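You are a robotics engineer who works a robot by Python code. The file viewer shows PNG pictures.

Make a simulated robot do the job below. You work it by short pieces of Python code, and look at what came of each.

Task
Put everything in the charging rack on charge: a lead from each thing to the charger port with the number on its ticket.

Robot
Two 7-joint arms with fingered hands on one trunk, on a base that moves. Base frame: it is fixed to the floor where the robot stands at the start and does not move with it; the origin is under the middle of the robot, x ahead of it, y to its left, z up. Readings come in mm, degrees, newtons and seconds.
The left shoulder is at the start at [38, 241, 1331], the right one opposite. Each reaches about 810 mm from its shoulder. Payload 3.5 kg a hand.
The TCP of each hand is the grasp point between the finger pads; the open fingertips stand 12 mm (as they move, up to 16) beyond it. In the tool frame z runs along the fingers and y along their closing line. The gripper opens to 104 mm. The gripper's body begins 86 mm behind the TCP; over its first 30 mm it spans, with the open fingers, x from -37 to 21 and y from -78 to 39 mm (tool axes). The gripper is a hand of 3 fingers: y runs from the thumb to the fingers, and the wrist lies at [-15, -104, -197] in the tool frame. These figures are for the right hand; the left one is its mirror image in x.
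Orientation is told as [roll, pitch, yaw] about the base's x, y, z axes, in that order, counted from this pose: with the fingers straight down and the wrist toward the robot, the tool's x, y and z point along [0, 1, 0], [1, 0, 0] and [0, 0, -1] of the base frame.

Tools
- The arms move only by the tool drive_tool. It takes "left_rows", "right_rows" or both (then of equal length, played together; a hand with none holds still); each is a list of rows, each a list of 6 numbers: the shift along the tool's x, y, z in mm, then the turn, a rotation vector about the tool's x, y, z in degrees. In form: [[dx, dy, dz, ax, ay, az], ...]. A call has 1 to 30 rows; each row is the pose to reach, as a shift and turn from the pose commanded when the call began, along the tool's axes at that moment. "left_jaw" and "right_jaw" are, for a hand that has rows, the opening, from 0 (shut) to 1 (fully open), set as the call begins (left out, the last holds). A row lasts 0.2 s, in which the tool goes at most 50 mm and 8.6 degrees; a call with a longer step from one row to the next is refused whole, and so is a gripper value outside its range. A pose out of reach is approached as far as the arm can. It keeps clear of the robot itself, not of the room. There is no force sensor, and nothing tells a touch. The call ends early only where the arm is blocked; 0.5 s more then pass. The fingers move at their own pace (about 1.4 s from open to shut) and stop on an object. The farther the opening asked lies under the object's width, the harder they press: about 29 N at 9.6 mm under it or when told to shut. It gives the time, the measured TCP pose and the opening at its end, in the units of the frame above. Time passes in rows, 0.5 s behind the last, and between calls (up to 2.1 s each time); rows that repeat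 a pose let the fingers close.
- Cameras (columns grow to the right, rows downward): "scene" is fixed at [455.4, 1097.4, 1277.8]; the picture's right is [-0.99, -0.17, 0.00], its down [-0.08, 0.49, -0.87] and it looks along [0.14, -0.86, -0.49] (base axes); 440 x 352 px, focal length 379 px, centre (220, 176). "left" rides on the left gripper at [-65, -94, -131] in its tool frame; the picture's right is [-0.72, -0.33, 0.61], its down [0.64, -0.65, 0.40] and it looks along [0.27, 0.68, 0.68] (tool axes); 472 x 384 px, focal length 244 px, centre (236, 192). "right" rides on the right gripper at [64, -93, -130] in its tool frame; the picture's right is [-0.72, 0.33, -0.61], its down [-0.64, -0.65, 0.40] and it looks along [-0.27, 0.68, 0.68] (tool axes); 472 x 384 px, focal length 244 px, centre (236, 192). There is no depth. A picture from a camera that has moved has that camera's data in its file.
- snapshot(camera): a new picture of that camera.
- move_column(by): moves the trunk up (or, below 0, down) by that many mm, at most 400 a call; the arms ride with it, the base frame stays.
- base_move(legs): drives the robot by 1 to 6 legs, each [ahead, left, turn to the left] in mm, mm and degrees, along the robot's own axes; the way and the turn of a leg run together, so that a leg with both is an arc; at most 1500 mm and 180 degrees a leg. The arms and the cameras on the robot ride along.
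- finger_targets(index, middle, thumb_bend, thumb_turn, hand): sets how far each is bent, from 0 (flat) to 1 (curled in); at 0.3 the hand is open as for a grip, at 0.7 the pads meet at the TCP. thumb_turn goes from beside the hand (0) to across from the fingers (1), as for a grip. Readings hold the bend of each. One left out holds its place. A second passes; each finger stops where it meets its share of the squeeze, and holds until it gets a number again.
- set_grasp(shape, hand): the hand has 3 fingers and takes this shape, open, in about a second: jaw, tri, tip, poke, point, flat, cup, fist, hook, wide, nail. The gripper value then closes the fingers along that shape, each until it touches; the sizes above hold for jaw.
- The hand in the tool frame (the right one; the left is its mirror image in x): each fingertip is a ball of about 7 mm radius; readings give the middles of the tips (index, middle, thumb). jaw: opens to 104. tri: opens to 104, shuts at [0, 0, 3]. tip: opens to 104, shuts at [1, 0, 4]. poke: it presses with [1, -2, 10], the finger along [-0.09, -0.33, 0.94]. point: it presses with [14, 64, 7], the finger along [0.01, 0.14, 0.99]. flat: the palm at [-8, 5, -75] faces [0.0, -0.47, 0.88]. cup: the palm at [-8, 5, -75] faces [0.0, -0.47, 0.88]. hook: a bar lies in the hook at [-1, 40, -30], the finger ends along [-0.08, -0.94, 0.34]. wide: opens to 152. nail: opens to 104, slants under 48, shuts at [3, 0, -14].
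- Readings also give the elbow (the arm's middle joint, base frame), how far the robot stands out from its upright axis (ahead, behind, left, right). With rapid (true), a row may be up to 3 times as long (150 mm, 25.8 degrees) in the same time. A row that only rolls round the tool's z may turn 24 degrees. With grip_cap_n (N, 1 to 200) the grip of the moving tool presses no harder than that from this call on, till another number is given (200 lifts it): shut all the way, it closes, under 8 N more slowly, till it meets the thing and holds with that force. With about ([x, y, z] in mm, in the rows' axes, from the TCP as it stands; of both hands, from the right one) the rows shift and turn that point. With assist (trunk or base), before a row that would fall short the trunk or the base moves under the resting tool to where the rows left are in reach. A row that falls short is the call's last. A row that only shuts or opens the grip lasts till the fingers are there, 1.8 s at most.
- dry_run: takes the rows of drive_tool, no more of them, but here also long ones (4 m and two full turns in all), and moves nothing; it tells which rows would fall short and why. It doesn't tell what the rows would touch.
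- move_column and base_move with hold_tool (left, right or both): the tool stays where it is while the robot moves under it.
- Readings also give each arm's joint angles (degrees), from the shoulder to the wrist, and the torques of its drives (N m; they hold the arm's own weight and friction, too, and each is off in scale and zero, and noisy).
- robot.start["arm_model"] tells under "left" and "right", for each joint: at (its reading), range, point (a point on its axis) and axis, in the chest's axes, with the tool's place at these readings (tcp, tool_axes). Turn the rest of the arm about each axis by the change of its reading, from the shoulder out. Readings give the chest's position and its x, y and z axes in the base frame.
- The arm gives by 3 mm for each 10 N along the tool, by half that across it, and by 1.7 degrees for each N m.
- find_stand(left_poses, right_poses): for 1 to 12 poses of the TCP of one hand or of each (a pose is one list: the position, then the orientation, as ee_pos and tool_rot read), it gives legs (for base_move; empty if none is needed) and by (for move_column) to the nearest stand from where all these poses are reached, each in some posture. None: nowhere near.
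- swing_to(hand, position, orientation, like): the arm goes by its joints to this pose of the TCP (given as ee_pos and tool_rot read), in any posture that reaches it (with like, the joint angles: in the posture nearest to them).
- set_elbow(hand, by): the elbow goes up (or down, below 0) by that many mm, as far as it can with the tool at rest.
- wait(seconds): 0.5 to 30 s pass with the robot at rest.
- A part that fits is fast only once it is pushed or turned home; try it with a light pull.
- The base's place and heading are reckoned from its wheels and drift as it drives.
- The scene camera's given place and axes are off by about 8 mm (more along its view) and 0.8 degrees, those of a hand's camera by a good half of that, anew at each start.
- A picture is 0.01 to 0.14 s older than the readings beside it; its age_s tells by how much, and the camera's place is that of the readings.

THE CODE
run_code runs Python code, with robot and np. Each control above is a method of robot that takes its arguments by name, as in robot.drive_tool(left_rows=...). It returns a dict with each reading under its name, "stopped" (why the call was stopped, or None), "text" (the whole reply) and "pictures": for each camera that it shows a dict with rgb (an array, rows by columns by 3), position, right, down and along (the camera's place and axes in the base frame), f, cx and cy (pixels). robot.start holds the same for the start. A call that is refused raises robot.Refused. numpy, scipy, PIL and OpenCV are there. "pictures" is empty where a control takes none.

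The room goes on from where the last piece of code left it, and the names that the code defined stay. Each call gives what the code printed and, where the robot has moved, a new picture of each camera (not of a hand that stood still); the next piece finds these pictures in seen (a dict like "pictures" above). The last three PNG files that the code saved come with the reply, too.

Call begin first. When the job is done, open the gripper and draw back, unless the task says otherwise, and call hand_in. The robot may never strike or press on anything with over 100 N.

Request:
begin()

```text
The code runs in /workdir/runs/start0.
time: 0.0
left_ee_pos: [362.1, 191.2, 1052.9]
left_tool_rot: [0.0, 0.0, 0.0]
left_opening: 103.7
left_shape: jaw
left_bend: [0.3, 0.3, 0.3, 0.97]
left_fingertips: [[-6.1, 58.4, 3.8], [11.3, 59.2, 3.2], [-0.4, -58.4, 3.1]]
left_joint angles: [9.1, 12.1, -14.8, 143.4, 2.6, -110.7, 19.8]
left_joint torques: [5.39, 0.99, 1.7, 3.22, -0.11, 0.57, 0.05]
left_elbow: [97.5, 297.4, 1040.9]
right_ee_pos: [452.8, -185.4, 1058.2]
right_tool_rot: [-0.1, -0.1, 0.0]
right_opening: 103.6
right_shape: jaw
right_bend: [0.3, 0.3, 0.3, 0.97]
right_fingertips: [[6.6, 58.3, 2.9], [-11.4, 59.4, 3.5], [0.2, -59.0, 2.1]]
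right_joint angles: [27.3, 22.1, -23.8, 124.5, 14.8, -103.1, 32.4]
right_joint torques: [8.64, 1.51, 3.02, 3.89, -0.26, 0.59, 0.06]
right_elbow: [173.9, -343.6, 1080.6]
trunk travel left (down, up): [-426.0, 328.0]
robot x, y, heading: [-1.8, 3.1, -0.1]
stands out: [528.0, 240.0, 357.0, 412.0]
chest position: [17.4, -0.7, 1332.8]
chest axes: [[0.9988, 0.0, -0.0491], [0.0, 1.0, 0.0], [0.0491, 0.0, 0.9988]]
at 0 s; pictures: scene, right, left
```

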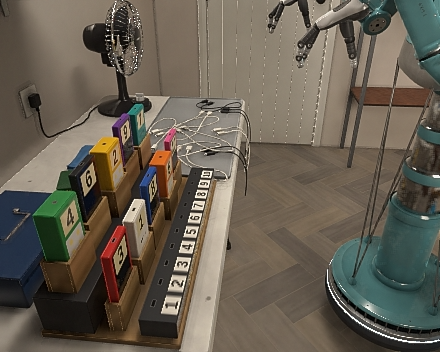

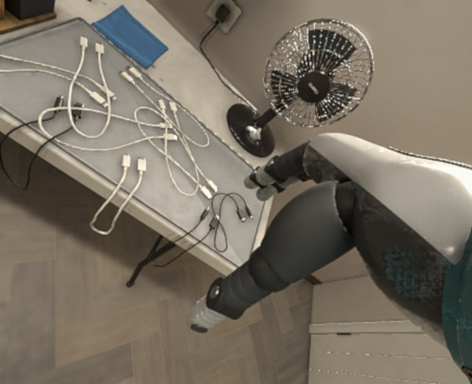

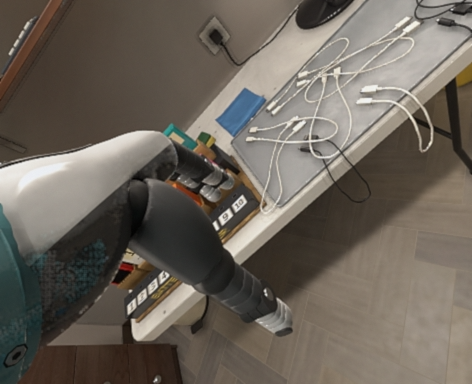

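```python
from PIL import Image
import numpy as np, cv2
def up(p,name,s=3,crop=None):
    a=p['rgb'] if isinstance(p,dict) else p
    im=Image.fromarray(np.asarray(a).astype(np.uint8))
    if crop: im=im.crop(crop)
    im=im.resize((int(im.width*s),int(im.height*s)),Image.LANCZOS); im.save(name)
st=robot.start
print(st.keys())
for k,p in st['pictures'].items():
    print(k,{a:b for a,b in p.items() if a!='rgb'})
    up(p,k+'.png',3)
print(st['arm_model'])
```

```text
dict_keys(['stopped', 'text', 'time', 'left_ee_pos', 'left_tool_rot', 'left_opening', 'left_shape', 'left_bend', 'left_fingertips', 'left_joint angles', 'left_joint torques', 'left_elbow', 'right_ee_pos', 'right_tool_rot', 'right_opening', 'right_shape', 'right_bend', 'right_fingertips', 'right_joint angles', 'right_joint torques', 'right_elbow', 'trunk travel left (down, up)', 'robot x, y, heading', 'stands out', 'chest position', 'chest axes', 'pictures', 'arm_model'])
scene {'position': array([ 455.4, 1097.4, 1277.8]), 'right': array([-0.9863, -0.1651,  0.    ]), 'down': array([-0.0814,  0.4865, -0.8699]), 'along': array([ 0.1436, -0.858 , -0.4932]), 'f': 379.0, 'cx': 220.0, 'cy': 176.0, 'age_s': 0.043}
right {'position': array([ 359.3, -122.3, 1189.2]), 'right': array([ 0.3272, -0.7192,  0.613 ]), 'down': array([-0.6524, -0.6412, -0.404 ]), 'along': array([ 0.6836, -0.2677, -0.679 ]), 'f': 244.3, 'cx': 236.0, 'cy': 192.0, 'age_s': 0.036}
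left {'position': array([ 271.1,  124.1, 1183.9]), 'right': array([-0.3259, -0.7195, -0.6133]), 'down': array([-0.6533,  0.6403, -0.404 ]), 'along': array([ 0.6835,  0.269 , -0.6786]), 'f': 244.3, 'cx': 236.0, 'cy': 192.0, 'age_s': 0.024}
{'left': {'at': [9.06, 12.08, -14.84, 143.43, 2.63, -110.66, 19.83], 'range': [[-66.0, 170.0], [-23.0, 147.0], [-147.0, 147.0], [2.0, 144.0], [-164.0, 164.0], [-115.0, 115.0], [-172.0, 172.0]], 'point': [[20.0, 173.5, 0.0], [20.0, 240.5, 0.0], [33.9, 259.5, -87.4], [94.1, 296.4, -288.4], [159.1, 266.0, -228.3], [244.3, 205.9, -70.2], [279.5, 205.9, -112.5]], 'axis': [[0.0, -1.0, 0.0], [0.9875, 0.0, 0.1575], [-0.154, -0.2093, 0.9656], [-0.2211, -0.9452, -0.2401], [-0.4501, 0.3173, -0.8347], [-0.2605, -0.9407, -0.2172], [-0.6404, 0.0001, 0.7681]], 'slides': [False, False, False, False, False, False, False], 'tcp': [358.3, 190.8, -262.1], 'tool_axes': [[0.0, 1.0, 0.0], [0.9988, 0.0, 0.0492], [0.0492, 0.0, -0.9988]]}, 'right': {'at': [27.28, 22.11, -23.82, 124.53, 14.81, -103.13, 32.37], 'range': [[-66.0, 170.0], [-23.0, 147.0], [-147.0, 147.0], [2.0, 144.0], [-164.0, 164.0], [-115.0, 115.0], [-172.0, 172.0]], 'point': [[20.0, -173.5, 0.0], [20.0, -240.5, 0.0], [58.4, -274.6, -74.5], [173.4, -343.3, -240.2], [241.2, -299.7, -192.6], [333.3, -200.9, -59.9], [368.5, -200.9, -102.2]], 'axis': [[0.0, -1.0, 0.0], [-0.8888, 0.0, -0.4584], [0.4246, -0.3765, -0.8234], [0.2011, -0.8475, 0.4912], [0.4866, 0.5216, 0.7008], [0.4117, -0.8445, 0.3427], [0.6399, 0.0001, -0.7685]], 'slides': [False, False, False, False, False, False, False], 'tcp': [447.2, -185.8, -251.9], 'tool_axes': [[-0.0003, 1.0, -0.0001], [0.9988, 0.0003, 0.0486], [0.0486, -0.0001, -0.9988]]}}
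at 0 s; pictures: scene.png, right.png, left.png
```

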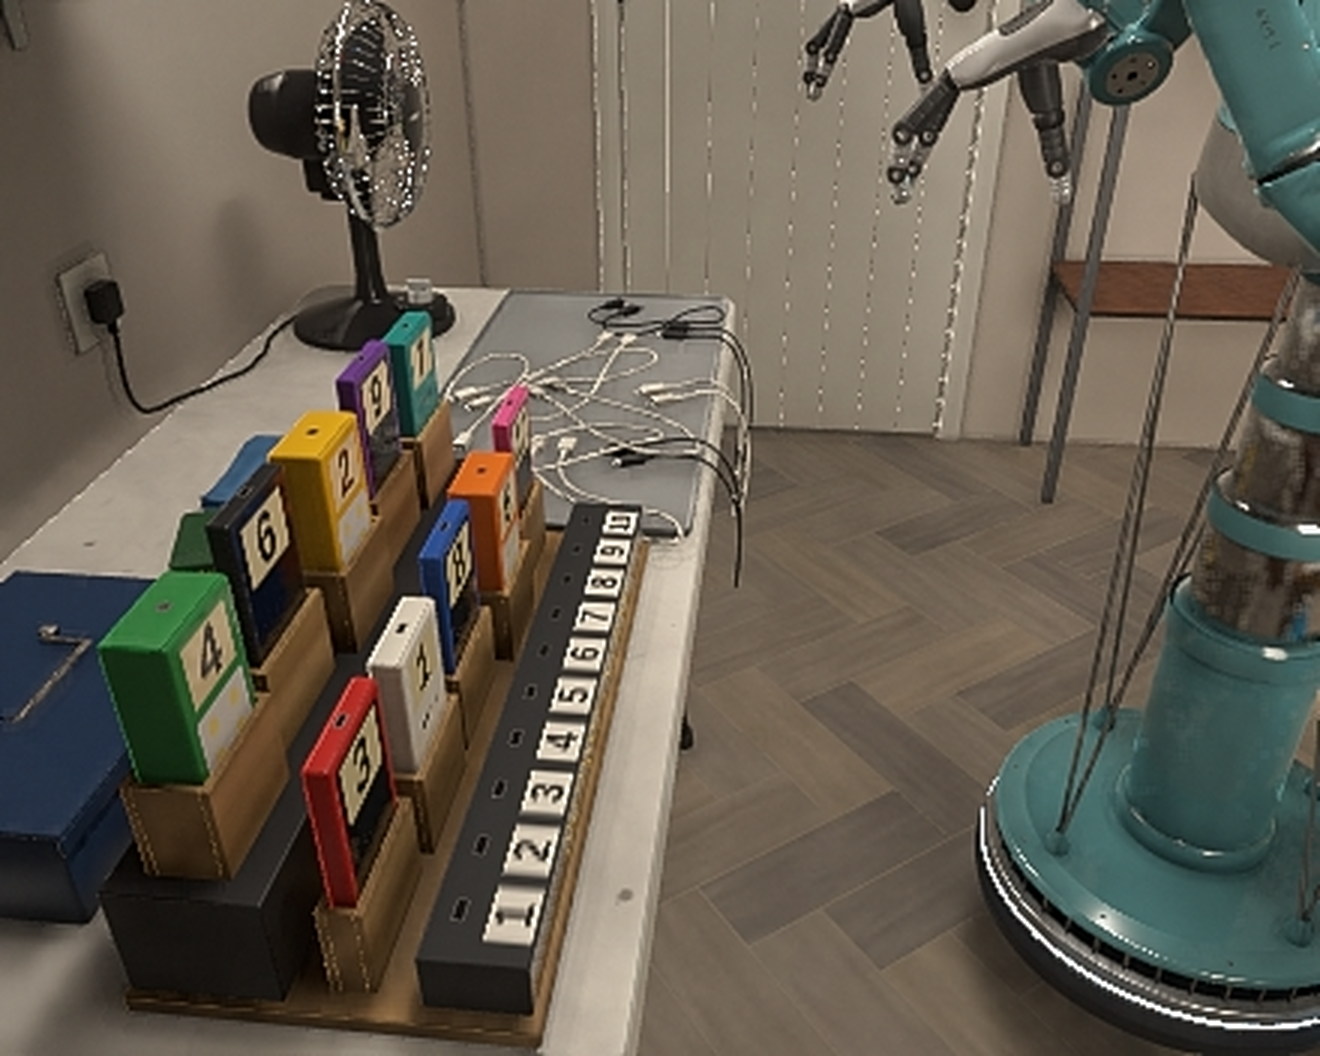

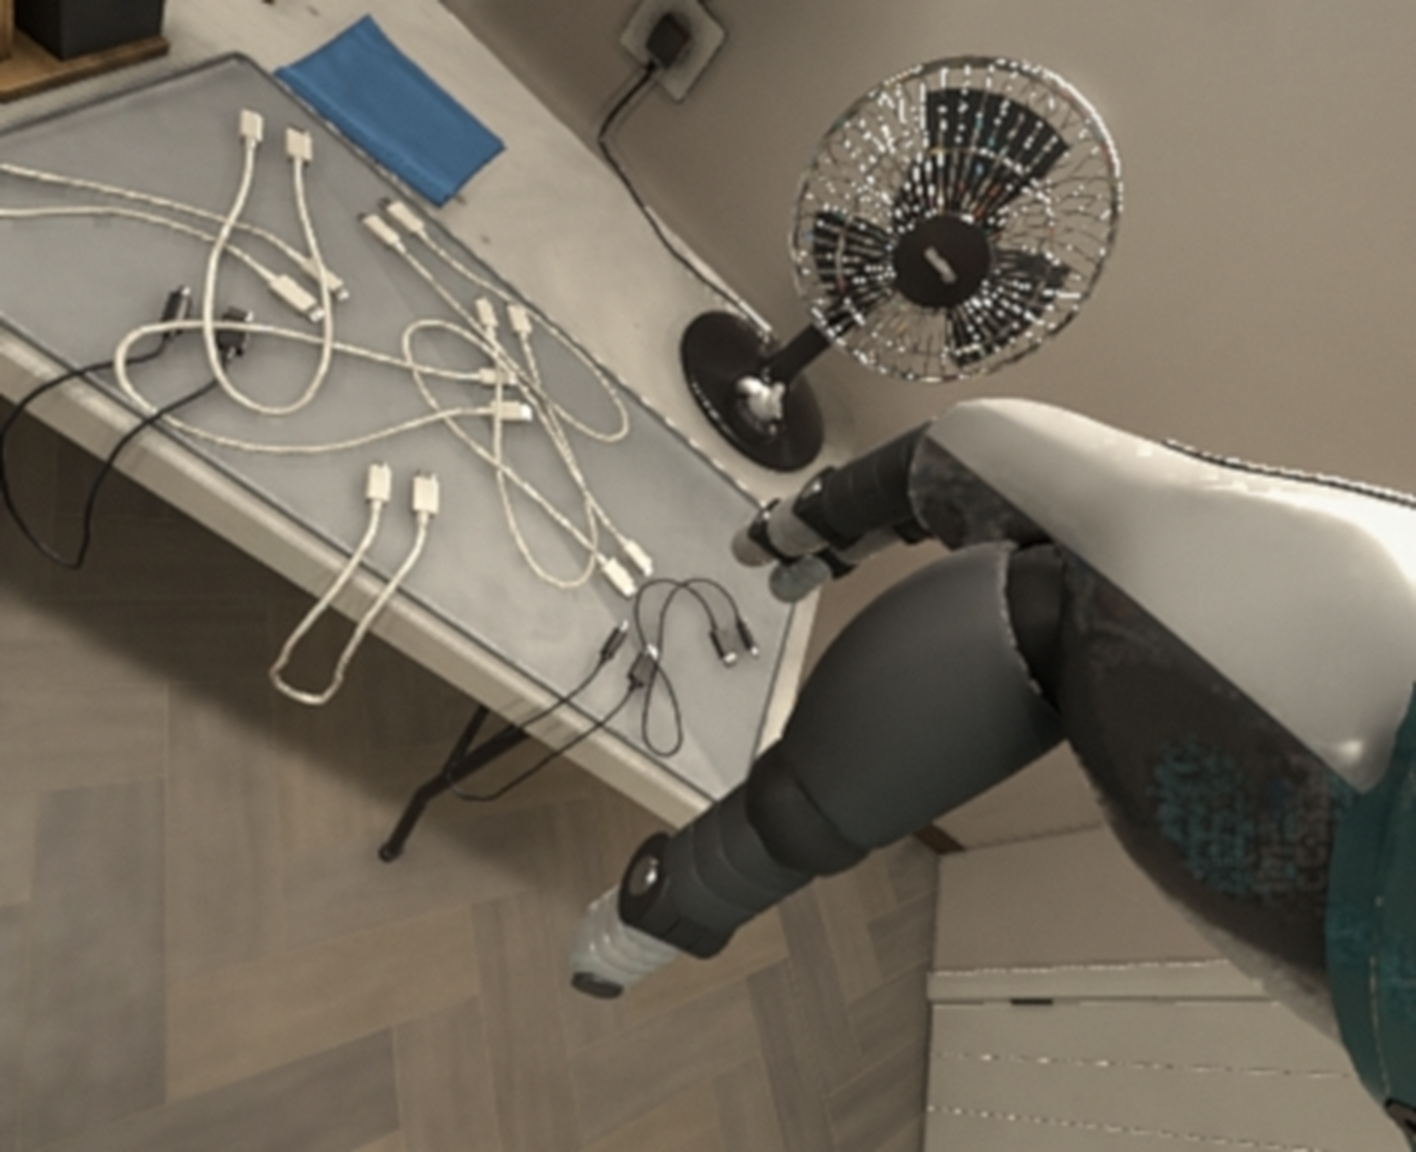

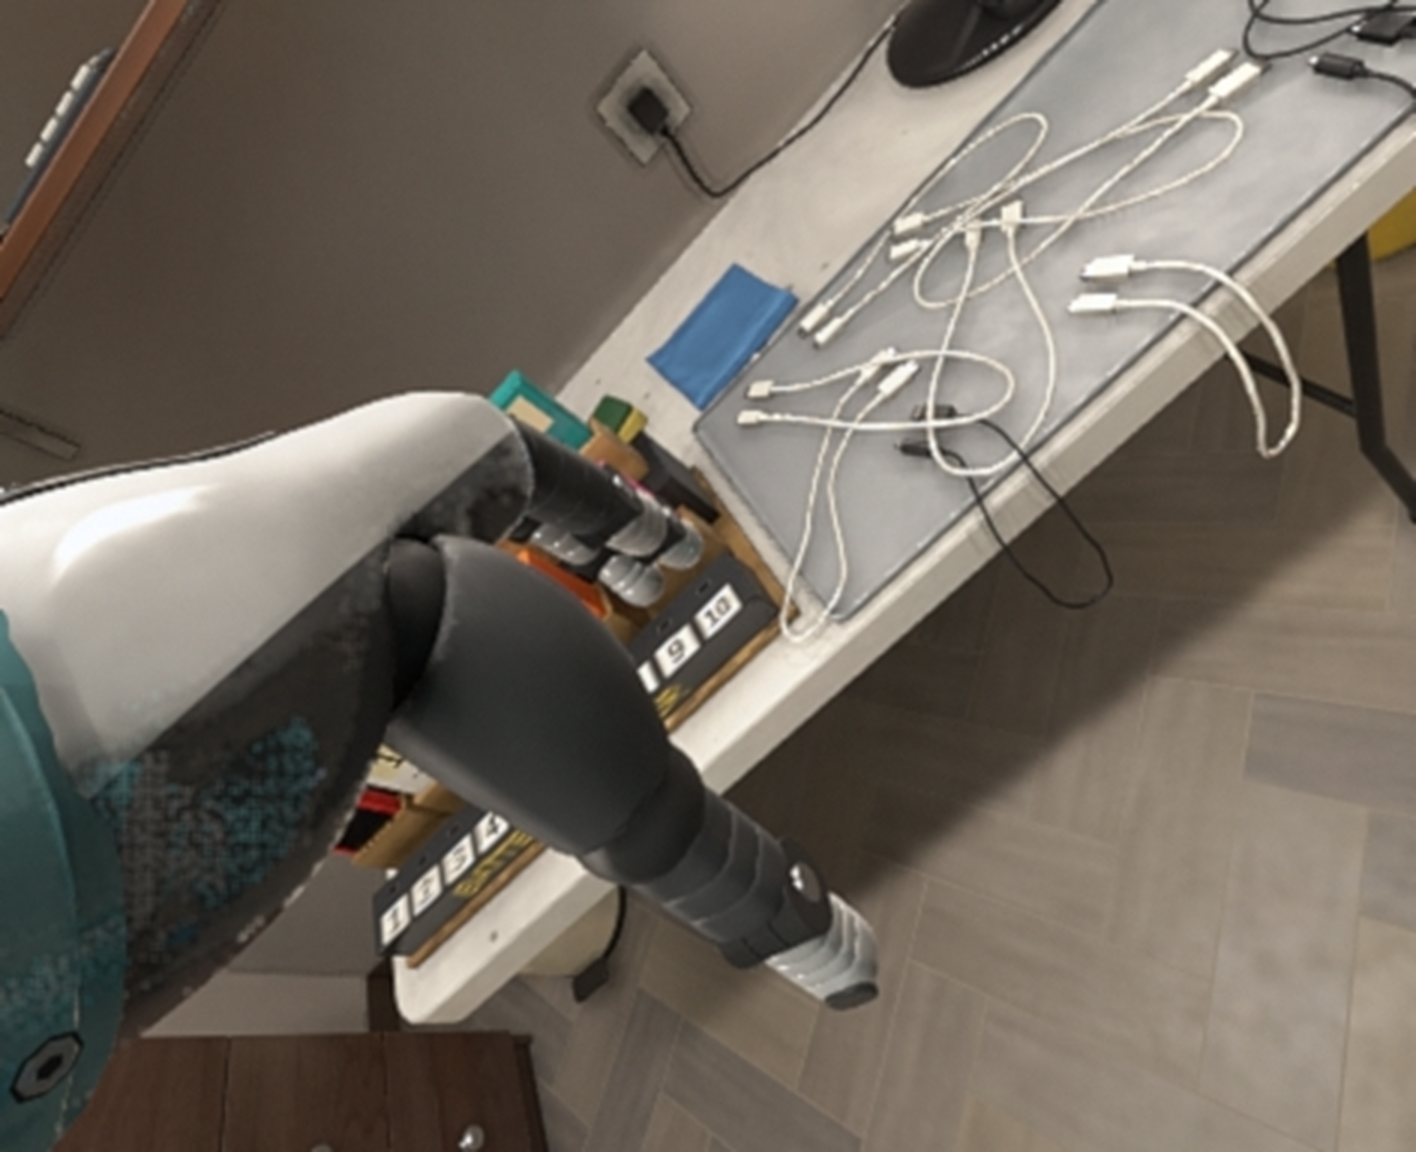

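```python
import time, pickle, os
from scipy.spatial.transform import Rotation as Rot
np.set_printoptions(precision=2,suppress=True,linewidth=150)
R0=np.array([[0,1,0],[1,0,0],[0,0,-1.]]).T
def rpy2R(r): return Rot.from_euler('xyz',r,degrees=True).as_matrix()@R0
def R2rpy(R): return Rot.from_matrix(R@R0.T).as_euler('xyz',degrees=True)
def ray(p,u,v):
    d=np.array(p['along'])+np.array(p['right'])*(u-p['cx'])/p['f']+np.array(p['down'])*(v-p['cy'])/p['f']
    return np.array(p['position'],float),d/np.linalg.norm(d)
def proj(p,X):
    d=np.asarray(X,float)-p['position']
    z=d@p['along']
    return np.stack([p['cx']+p['f']*(d@p['right'])/z,p['cy']+p['f']*(d@p['down'])/z],-1)
def tri(obs):
    A=np.zeros((3,3));b=np.zeros(3)
    for p,u,v in obs:
        o,d=ray(p,u,v);M=np.eye(3)-np.outer(d,d);A+=M;b+=M@o
    X=np.linalg.solve(A,b)
    return X,[round(float(np.linalg.norm(proj(p,X)-[u,v])),2) for p,u,v in obs]
def onz(p,u,v,z):
    o,d=ray(p,u,v);return o+d*(z-o[2])/d[2]
P=st['pictures'];S,L,Rr=P['scene'],P['left'],P['right']
print('port1',tri([(S,461/3,908/3),(L,393/3,888/3)]))
print('port10',tri([(S,586/3,521/3),(L,704/3,587/3)]))
print('matcorner',tri([(Rr,240/3,55/3),(L,697/3,428/3)]))
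print('plug',tri([(Rr,378/3,483/3),(L,1095/3,303/3),(S,655/3,398/3)]))
print('plug',tri([(Rr,426/3,495/3),(L,1110/3,266/3)]))
print('plug',tri([(Rr,251/3,126/3),(L,750/3,417/3)]))
print('plug',tri([(Rr,618/3,575/3),(L,1236/3,80/3)]))
print('cloth',tri([(Rr,369/3,15/3),(L,647/3,360/3)]))
print('cloth',tri([(Rr,503/3,148/3),(L,735/3,265/3)]))
```

```text
port1 (array([632.77, 687.52, 795.36]), [0.28, 0.22])
port10 (array([652.17, 281.18, 805.97]), [1.81, 2.06])
matcorner (array([877.28, 235.58, 753.11]), [1.38, 1.03])
plug (array([647.96, -54.58, 771.22]), [2.42, 5.76, 3.29])
plug (array([679. , -82. , 745.1]), [0.69, 0.73])
plug (array([831.34, 186.06, 750.97]), [0.75, 0.6])
plug (array([ 732.04, -226.85,  749.17]), [1.13, 1.36])
cloth (array([1037.42,  243.32,  756.06]), [1.29, 0.98])
cloth (array([1061.98,  100.02,  743.83]), [0.5, 0.45])
at 0 s; pictures: none, as the robot has not moved
```

```python
lib=r'''
import numpy as np, cv2, pickle, os, time
from PIL import Image, ImageDraw
from scipy.spatial.transform import Rotation as Rot
from scipy.optimize import least_squares
G={'last':None,'pics':[], 'cmd':{}}
def upd(r):
    if G['last'] is None: G['last']={}
    for k,v in r.items():
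        if k!='pictures': G['last'][k]=v
    return r
def pose(h,r=None):
    r=r or G['last']
    return np.array(r[h+'_ee_pos'],float),rpy2R(r[h+'_tool_rot'])
def sync(h=None):
    for k in ([h] if h else ['left','right']): G['cmd'][k]=pose(k)
def rv(R): return np.degrees(Rot.from_matrix(R).as_rotvec())
def RV(v): return Rot.from_rotvec(np.radians(np.asarray(v,float))).as_matrix()
def unit(v): v=np.asarray(v,float); return v/np.linalg.norm(v)
def interp(p0,Ra,p1,Rb,step=35,astep=7,n=None):
    w=rv(Ra.T@Rb)
    if n is None: n=max(1,int(np.ceil(max(np.linalg.norm(p1-p0)/step,np.linalg.norm(w)/astep))))
    return [(p0+(p1-p0)*i/n,Ra@RV(w*i/n)) for i in range(1,n+1)]
def torows(h,path):
    p0,Ra=G['cmd'][h]
    return [[float(x) for x in list(Ra.T@(p-p0))+list(rv(Ra.T@R))] for p,R in path]
def play(paths,jaw=None,quiet=False,**kw):
    n=max(len(p) for p in paths.values())
    paths={h:p+[p[-1]]*(n-len(p)) for h,p in paths.items()}
    for i in range(0,n,30):
        a=dict(kw)
        for h,p in paths.items():
            a[h+'_rows']=torows(h,p[i:i+30])
            if jaw and h in jaw and i==0: a[h+'_jaw']=float(jaw[h])
        r=upd(robot.drive_tool(**a))
        for h,p in paths.items(): G['cmd'][h]=p[i:i+30][-1]
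        if r['stopped']:
            print('STOPPED:',r['stopped']); 
            for h in paths: sync(h)
            return r
    return r
def go(h,p=None,R=None,step=35,astep=7,jaw=None,hold=0,**kw):
    p0,Ra=G['cmd'][h]
    p=p0 if p is None else np.asarray(p,float); R=Ra if R is None else R
    path=interp(p0,Ra,p,R,step,astep)+[(p,R)]*hold
    return play({h:path},None if jaw is None else {h:jaw},**kw)
def rel(h,d,**kw): return go(h,G['cmd'][h][0]+np.asarray(d,float),**kw)
def stat(h=None):
    l=G['last']
    for k in ([h] if h else ['left','right']):
        p,R=pose(k); c=G['cmd'][k]
        print(k,p,np.array(l[k+'_tool_rot']),'open',l[k+'_opening'],'err',p-c[0],rv(R@c[1].T),'q',np.round(l[k+'_joint angles']))
    if not h: print('base',l['robot x, y, heading'],'chest',l['chest position'],l['chest axes'][0],'out',l['stands out'],'t',l['time'])
def snap(c):
    r=robot.snapshot(camera=c); upd(r); p=r['pictures'][c]
    p=dict(p); p['cam']=c
    if c!='scene': p['tcp']=pose(c)
    p['base']=G['last']['robot x, y, heading']; p['id']=len(G['pics'])
    G['pics'].append(p); return p
def base(legs,**kw):
    r=upd(robot.base_move(legs=legs,**kw)); sync()
    if r['stopped']: print('STOPPED',r['stopped'])
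    return r
def column(by,**kw):
    r=upd(robot.move_column(by=by,**kw)); sync()
    if r['stopped']: print('STOPPED',r['stopped'])
    return r
def swing(h,p,R,like=None):
    a=dict(hand=h,position=[float(x) for x in p],orientation=[float(x) for x in R2rpy(R)])
    if like is not None: a['like']=[float(x) for x in like]
    r=upd(robot.swing_to(**a)); sync(h)
    if r['stopped']: print('STOPPED',r['stopped'])
    return r
AM=robot.start['arm_model']
def fk(h,q,allp=False):
    m=AM[h]; R=np.eye(3); t=np.zeros(3); pts=[]; axs=[]
    for i in range(7):
        pt=np.array(m['point'][i]); ax=unit(m['axis'][i])
        pts.append(R@pt+t); axs.append(R@ax)
        Ri=Rot.from_rotvec(ax*np.radians(q[i]-m['at'][i])).as_matrix()
        t=R@(pt-Ri@pt)+t; R=R@Ri
    p=R@np.array(m['tcp'])+t; Rt=R@np.array(m['tool_axes']).T
    return (p,Rt,pts,axs) if allp else (p,Rt)
def chest(r=None):
    r=r or G['last']; return np.array(r['chest position'],float),np.array(r['chest axes']).T
'''
open('/workdir/lib.py','w').write(lib); exec(lib)
upd(robot.start); sync(); stat()
for h in ['left','right']:
    c,C=chest(); p,R=fk(h,G['last'][h+'_joint angles']); print(c+C@p, R2rpy(C@R))
# rack heights from scene picture, assuming x
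print('teal top',tri([(S,412/3,317/3),(L,512/3,378/3)]))
for nm,u,v in [('red',341,720),('green',164,607),('white',402,628),('orange',482,470),('yellow',313,431)]:
    print(nm,[onz(S,u/3,v/3,z) for z in (880,920,960)])
print('edge',onz(S,640/3,1000/3,745),onz(S,735/3,305/3,745))
```

```text
left [ 362.1  191.2 1052.9] [0. 0. 0.] open 103.7 err [0. 0. 0.] [0. 0. 0.] q [   9.   12.  -15.  143.    3. -111.   20.]
right [ 452.8 -185.4 1058.2] [-0.1 -0.1  0. ] open 103.6 err [0. 0. 0.] [0. 0. 0.] q [  27.   22.  -24.  124.   15. -103.   32.]
base [-1.8, 3.1, -0.1] chest [17.4, -0.7, 1332.8] [0.9988, 0.0, -0.0491] out [528.0, 240.0, 357.0, 412.0] t 0.0
[ 362.6   190.6  1053.48] [0.07 0.   0.06]
[ 451.98 -186.53 1059.38] [ 0.03 -0.   -0.03]
teal top (array([787.62, 278.99, 972.03]), [3.72, 4.2])
red [array([708.07, 644.02, 880.  ]), array([682.67, 689.61, 920.  ]), array([657.26, 735.2 , 960.  ])]
green [array([863.66, 556.95, 880.  ]), array([822.61, 611.29, 920.  ]), array([781.56, 665.64, 960.  ])]
white [array([706.94, 554.34, 880.  ]), array([681.65, 608.94, 920.  ]), array([656.36, 663.55, 960.  ])]
orange [array([723.21, 337.86, 880.  ]), array([696.28, 414.23, 920.  ]), array([669.35, 490.6 , 960.  ])]
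yellow [array([884.12, 291.22, 880.  ]), array([841.01, 372.28, 920.  ]), array([797.9 , 453.35, 960.  ])]
edge [534.7  690.07 745.  ] [ 611.49 -495.3   745.  ]
at 0 s; pictures: none, as the robot has not moved
```

```python
CAM0={}
for h,p in (('left',L),('right',Rr)):
    tp,tR=pose(h,robot.start)
    Rc=np.array([p['right'],p['down'],p['along']]).T
    CAM0[h]=(tR.T@(p['position']-tp), tR.T@Rc); print(h,CAM0[h][0]); print(np.array2string(CAM0[h][1],precision=4))
r=base([[250,0,0]]); stat()
def dry(h,p,R,**kw):
    r=robot.dry_run(**{h+'_rows':torows(h,[(np.asarray(p,float),R)])},**kw); return r['text']
print(dry('right',[720,-150,900],rpy2R([0,30,0])))
print(dry('left',[720,150,930],rpy2R([0,30,0])))
```

```text
left [ -67.1  -91.  -131. ]
[[-0.7195  0.6403  0.269 ]
 [-0.3259 -0.6533  0.6835]
 [ 0.6133  0.404   0.6786]]
right [  62.87  -93.27 -131.27]
[[-0.7203 -0.6405 -0.2665]
 [ 0.3283 -0.6531  0.6824]
 [-0.6112  0.404   0.6807]]
left [ 611.9  190.4 1050.8] [0. 0. 0.] open 103.7 err [0. 0. 0.] [0. 0. 0.] q [   9.   12.  -15.  143.    3. -111.   20.]
right [ 700.3 -186.5 1058.4] [-0.1  0.   0. ] open 103.6 err [0. 0. 0.] [0. 0. 0.] q [  27.   22.  -24.  124.   15. -103.   32.]
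base [250.7, -0.5, -0.1] chest [267.7, -0.1, 1331.4] [0.9988, 0.0004, -0.0498] out [529.0, 240.0, 356.0, 412.0] t 2.1
every row is in reach
right fingertips at the last pose, as now bent (base frame): [[769.0, -144.0, 868.0], [769.0, -161.0, 867.0], [668.0, -150.0, 928.0]]
every row is in reach
left fingertips at the last pose, as now bent (base frame): [[768.0, 143.0, 900.0], [768.0, 160.0, 899.0], [667.0, 149.0, 959.0]]
at 2 s; pictures: scene, right, left
```

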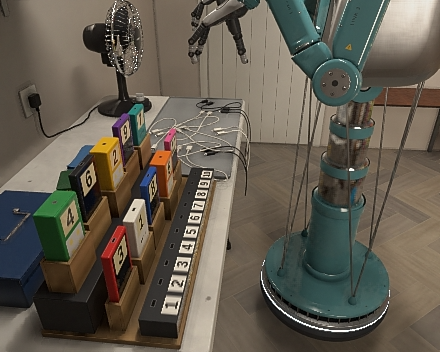

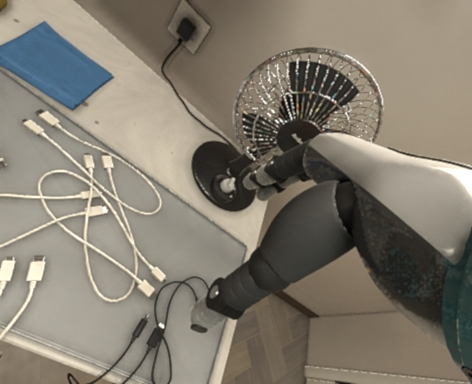

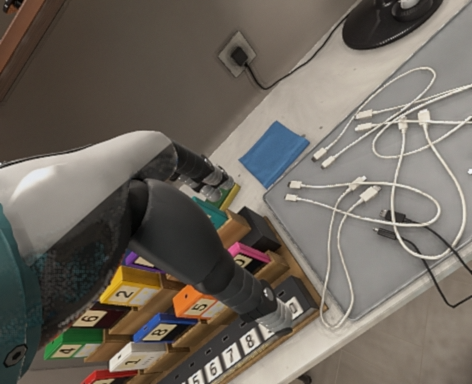

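```python
go('right',[690,-200,900],rpy2R([0,30,0])); a=snap('right'); stat('right')
go('right',[690,-40,900],rpy2R([0,30,0])); b=snap('right'); stat('right')
def camrel(p):
    tp,tR=p['tcp'];Rc=np.array([p['right'],p['down'],p['along']]).T
    return tR.T@(p['position']-tp), rv((tR.T@Rc)@CAM0[p['cam']][1].T)
print(camrel(a),camrel(b))
up(a,'a.png',2.5);up(b,'b.png',2.5)
```

```text
right [ 691.5 -200.3  900.4] [ 0.  30.2  0.1] open 103.6 err [ 1.5 -0.3  0.4] [-0.   0.2  0.1] q [ 30.  17. -26.  86.  24. -98.  24.]
right [689.6 -40.7 899.9] [-0.2 30.   0. ] open 103.6 err [-0.4 -0.7 -0.1] [-0.17 -0.    0.1 ] q [ 41.   4. -48.  74.  26. -94.  44.]
(array([  63.43,  -94.64, -128.43]), array([-0.22, -0.08,  0.05])) (array([  64.95,  -92.14, -129.82]), array([-0.07, -0.12, -0.05]))
at 5 s; pictures: scene, right, a.png, b.png
```

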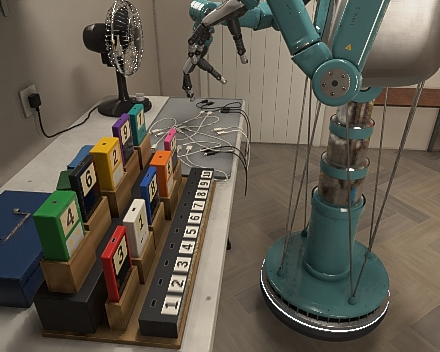

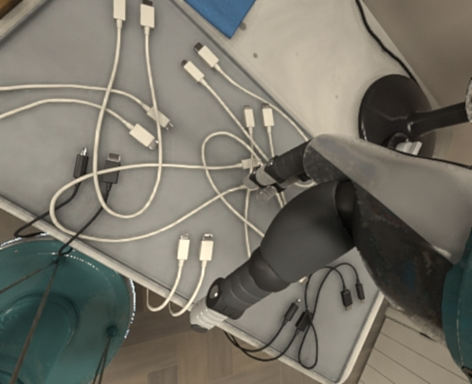

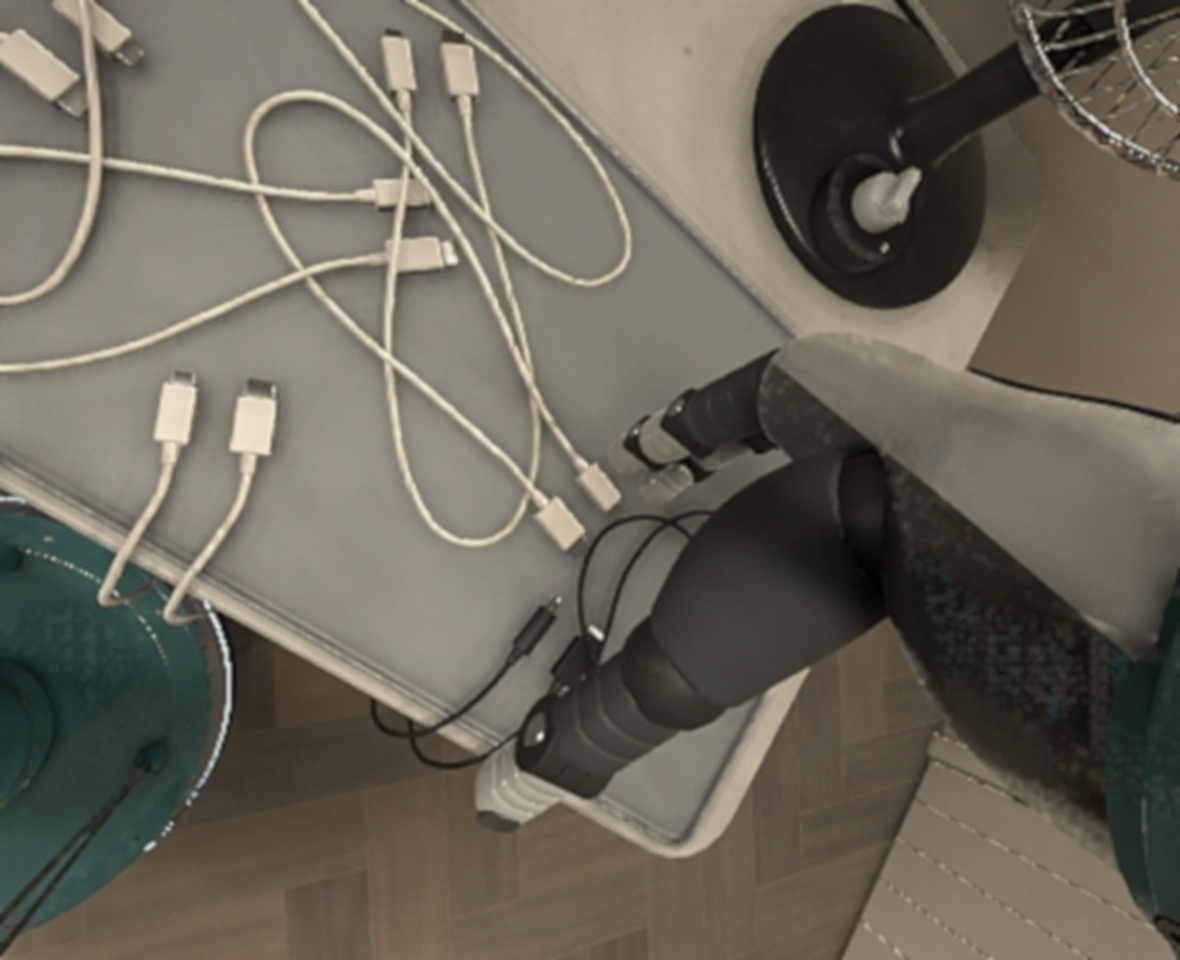

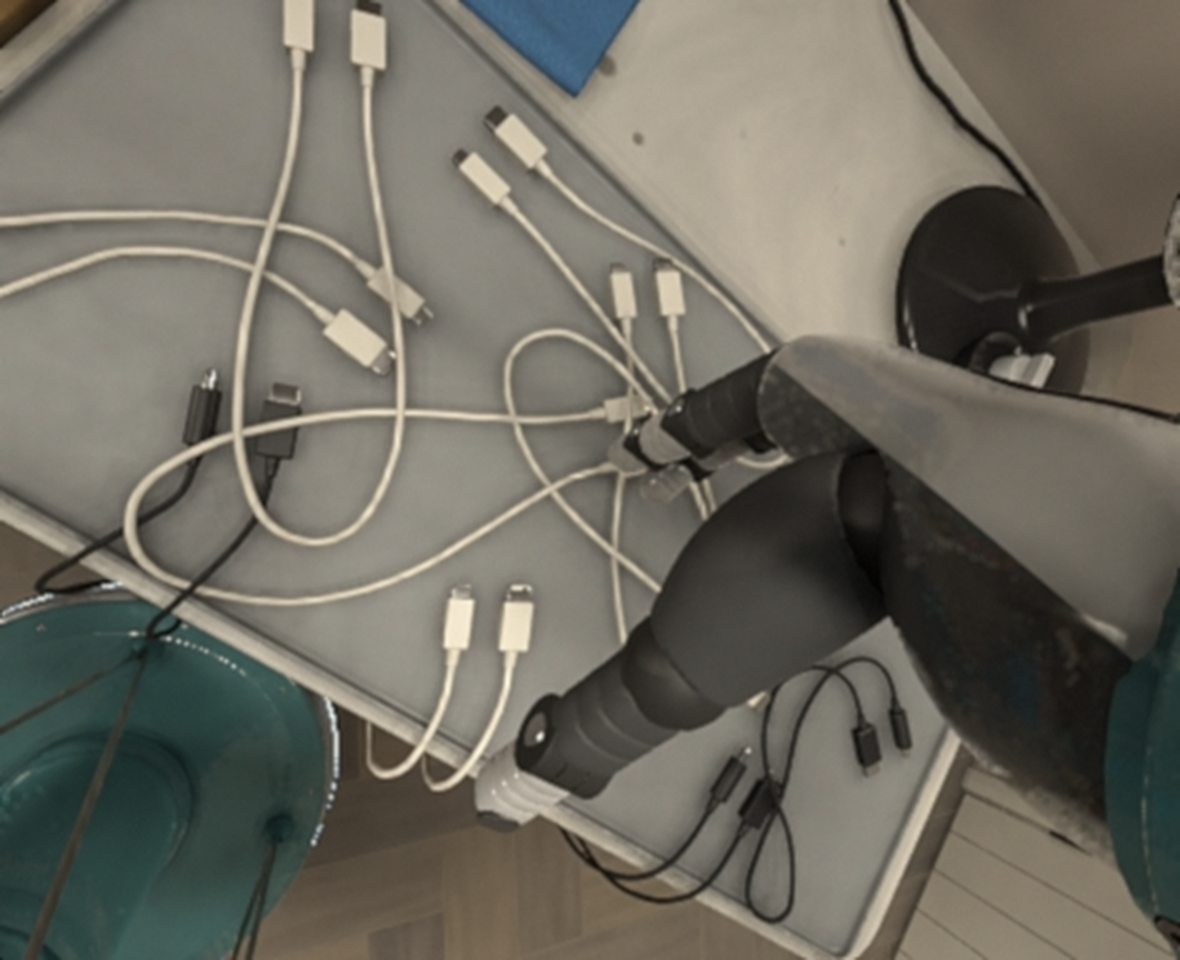

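```python
lib2=r'''
def ortho(p,x0,x1,y0,y1,z,s=2.0,grid=None,name=None,marks=None):
    # image up = +x, image left = +y ; s px per mm
    H=int((x1-x0)*s);W=int((y1-y0)*s)
    X=x1-(np.arange(H)+.5)/s;Y=y1-(np.arange(W)+.5)/s
    PP=np.stack(np.broadcast_arrays(X[:,None],Y[None,:],z),-1).astype(float)
    uv=proj(p,PP)-PIXOFF
    bad=((PP-p['position'])@p['along'])<=1; uv[bad]=-100
    im=cv2.remap(np.asarray(p['rgb']).astype(np.uint8),uv[...,0].astype(np.float32),uv[...,1].astype(np.float32),cv2.INTER_CUBIC)
    if name:
        I=Image.fromarray(im);d=ImageDraw.Draw(I,'RGBA')
        if grid:
            for x in np.arange(np.ceil(x0/grid)*grid,x1,grid):
                d.line([(0,(x1-x)*s),(W,(x1-x)*s)],fill=(0,255,255,60));d.text((2,(x1-x)*s),'%d'%x,fill=(255,255,0,255))
            for y in np.arange(np.ceil(y0/grid)*grid,y1,grid):
                d.line([((y1-y)*s,0),((y1-y)*s,H)],fill=(0,255,255,60));d.text(((y1-y)*s+2,2),'%d'%y,fill=(255,255,0,255))
        for m in (marks or []):
            u,v=(y1-m[1])*s,(x1-m[0])*s; d.ellipse([u-2,v-2,u+2,v+2],fill=(255,0,0,255))
        I.save(name)
    return im
PIXOFF=0.5
def zoom(p,u,v,r=40,s=6,name=None,marks=None,gam=1.0,ticks=10,rv_=None):
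    rv_=rv_ or r
    u0=int(round(u-r));v0=int(round(v-rv_))
    a=np.asarray(p['rgb']).astype(np.uint8)
    if gam!=1: a=(255*(a/255.)**gam).astype(np.uint8)
    I=Image.fromarray(a).crop((u0,v0,u0+2*r,v0+2*rv_)).resize((2*r*s,2*rv_*s),Image.BICUBIC)
    d=ImageDraw.Draw(I,'RGBA')
    if ticks:
        for x in range((u0//ticks+1)*ticks,u0+2*r,ticks): d.line([((x-u0)*s,0),((x-u0)*s,6)],fill=(255,255,0,255));d.text(((x-u0)*s+2,6),str(x),fill=(255,255,0,255))
        for y in range((v0//ticks+1)*ticks,v0+2*rv_,ticks): d.line([(0,(y-v0)*s),(6,(y-v0)*s)],fill=(255,255,0,255));d.text((8,(y-v0)*s-4),str(y),fill=(255,255,0,255))
    for m in (marks if marks is not None else []):
        x,y=(m[0]-u0)*s,(m[1]-v0)*s; d.ellipse([x-2,y-2,x+2,y+2],fill=(255,0,0,255))
    if name: I.save(name)
    return I
def tile(ims,name,cols=None):
    ims=[Image.fromarray(i) if isinstance(i,np.ndarray) else i for i in ims]
    cols=cols or len(ims);rows=(len(ims)+cols-1)//cols
    w=max(i.width for i in ims);h=max(i.height for i in ims)
    O=Image.new('RGB',(w*cols+4*(cols-1),h*rows+4*(rows-1)),(255,255,255))
    for k,i in enumerate(ims):O.paste(i,((k%cols)*(w+4),(k//cols)*(h+4)))
    O.save(name)
def look(h,target,R,dist,uv=None):
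    # TCP position so that target is seen at pixel uv from dist
    t,Rc=CAM0[h]
    if uv is None: uv=(170,120) if h=='right' else (302,120)
    d=Rc@unit([(uv[0]-236)/244.3,(uv[1]-192)/244.3,1])
    return np.asarray(target,float)-R@(t+d*dist)
'''
open('/workdir/lib2.py','w').write(lib2); exec(lib2)
CAM0['left']=(np.array([-65,-94,-131.]),CAM0['left'][1]);CAM0['right']=(np.array([64,-93,-130.]),CAM0['right'][1])
print(a['position'],np.array([690,-200,900])+rpy2R([0,30,0])@CAM0['right'][0])
print(b['position'],np.array([690,-40,900])+rpy2R([0,30,0])@CAM0['right'][0])
print(tri([(a,177/2.5,412/2.5),(b,459/2.5,625/2.5)]),tri([(a,254/2.5,425/2.5),(b,517/2.5,625/2.5)]),tri([(a,400/2.5,65/2.5),(b,623/2.5,297/2.5)]))
ortho(b,540,920,-350,280,752,2,50,'a.png')
print(look('right',[665,-70,752],rpy2R([0,10,0]),200,(130,200)))
```

```text
[ 674.2 -136.9 1059. ] [ 674.46 -136.   1059.08]
[ 674.6   24.7 1058.2] [ 674.46   24.   1059.08]
(array([657.23, -58.92, 742.86]), [0.06, 0.04]) (array([673.78, -84.58, 740.74]), [0.81, 0.7]) (array([855.36, -15.91, 741.44]), [0.32, 0.27])
[ 670.89 -138.59  797.55]
at 5 s; pictures: a.png
```

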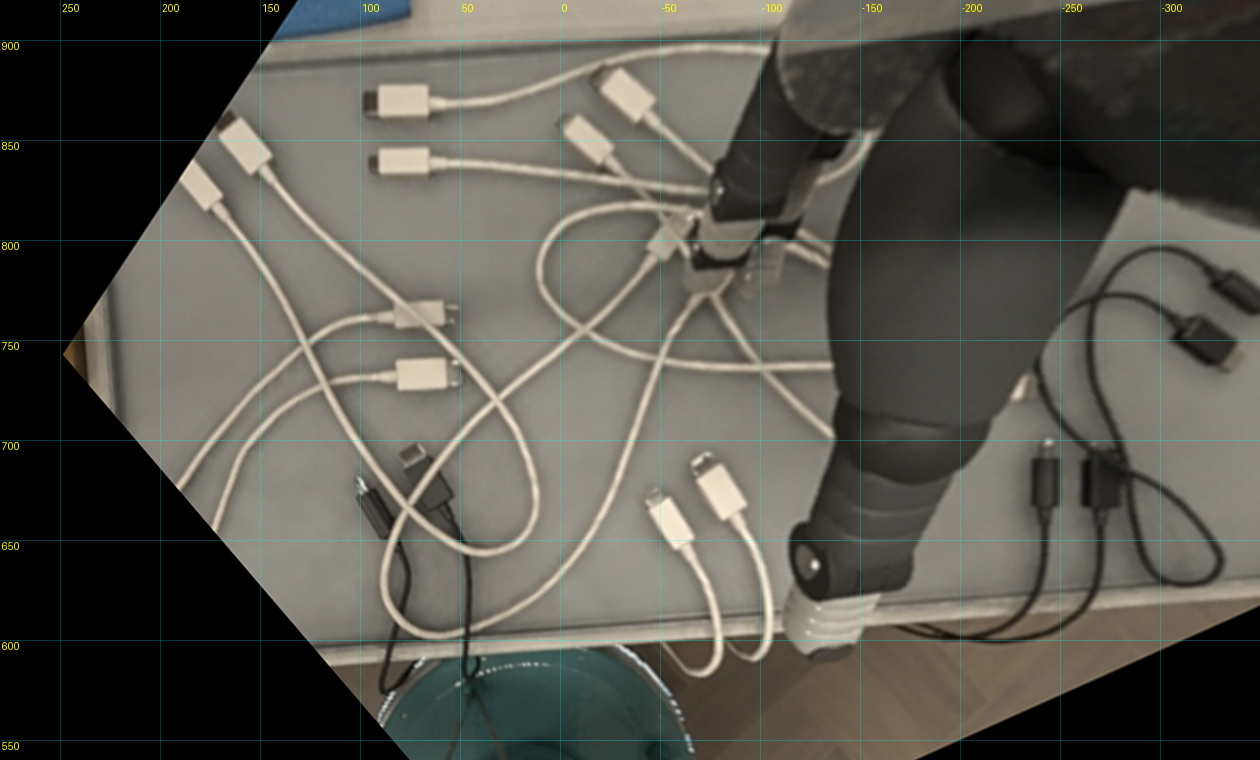

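```python
T=np.array([665,-70,742.])
R=rpy2R([0,15,0]);p=look('right',T,R,190,(150,190));print(p,dry('right',p,R))
go('right',p,R);a=snap('right');stat('right')
u=proj(a,T);zoom(a,*u,r=50,s=8,name='a.png')
T2=np.array([740,65,742.])
R=rpy2R([0,15,0]);p=look('right',T2,R,190,(150,150));print(p,dry('right',p,R))
go('right',p,R);b=snap('right');stat('right')
up(b,'b.png',3,crop=(0,0,330,330))
```

```text
[ 663.53 -132.62  773.4 ] every row is in reach
right fingertips at the last pose, as now bent (base frame): [[719.0, -126.0, 755.0], [720.0, -143.0, 754.0], [606.0, -133.0, 787.0]]
right [ 663.5 -132.8  773.5] [ 0.2 15.3  0.4] open 103.7 err [-0.03 -0.18  0.1 ] [0.19 0.3  0.35] q [ 24.  20. -51.  80.  13. -64.  48.]
[717.97 -16.19 764.66] every row is in reach
right fingertips at the last pose, as now bent (base frame): [[773.0, -10.0, 747.0], [774.0, -27.0, 746.0], [661.0, -16.0, 778.0]]
right [721.  -15.7 768.6] [-0.2 14.2 -0.2] open 102.0 err [3.03 0.49 3.94] [-0.19 -0.8  -0.15] q [ 38.  -4. -58.  46.  10. -57.  52.]
at 8 s; pictures: scene, right, a.png, b.png
```

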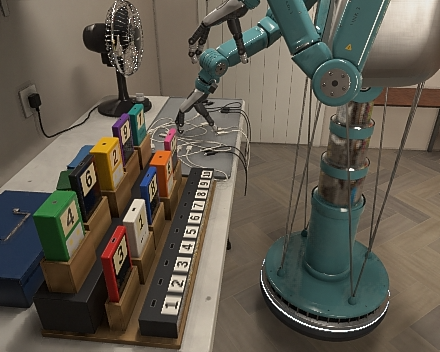

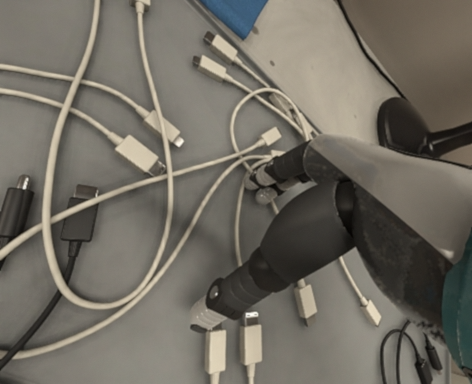

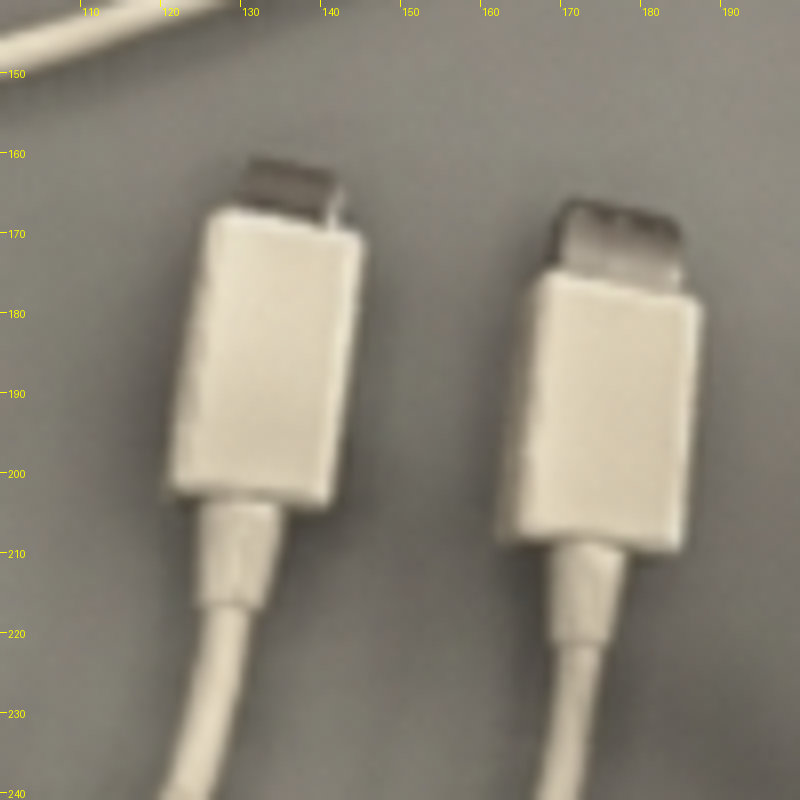

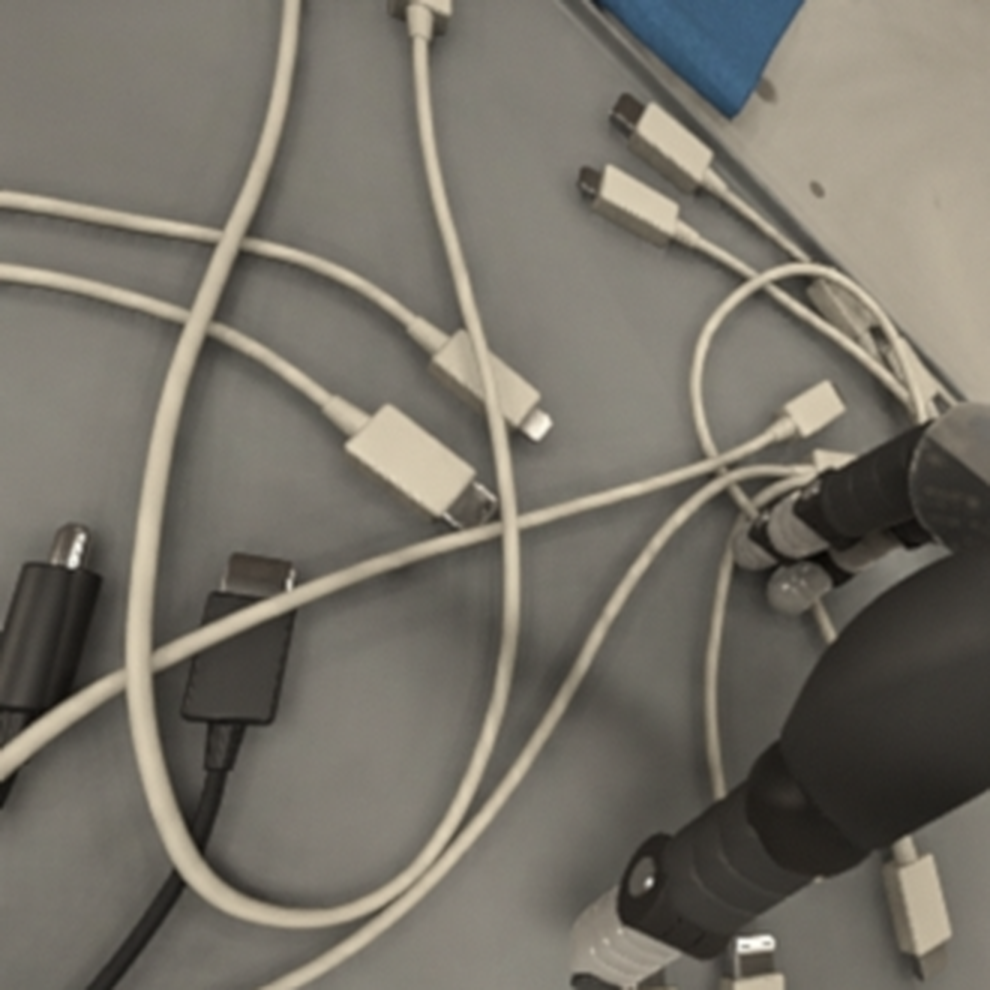

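```python
rel('right',[0,0,110]);stat('right')
def lowest(h,p,R):
    t=np.array(G['last'][h+'_fingertips']); return float((p+t@R.T)[:,2].min()-7)
go('right',[690,-100,930],rpy2R([0,30,0]));a=snap('right')
go('right',[700,0,930],rpy2R([0,30,0]));b=snap('right')
ortho(a,540,920,-350,280,740,2,50,'a.png');ortho(b,540,920,-350,280,740,2,50,'b.png');
```

```text
right [718.9 -17.  875.9] [ 0.1 15.1  0.2] open 101.7 err [ 0.93 -0.81  1.24] [0.1  0.1  0.17] q [ 42.   5. -59.  74.  18. -79.  54.]
at 13 s; pictures: scene, right, a.png, b.png
```

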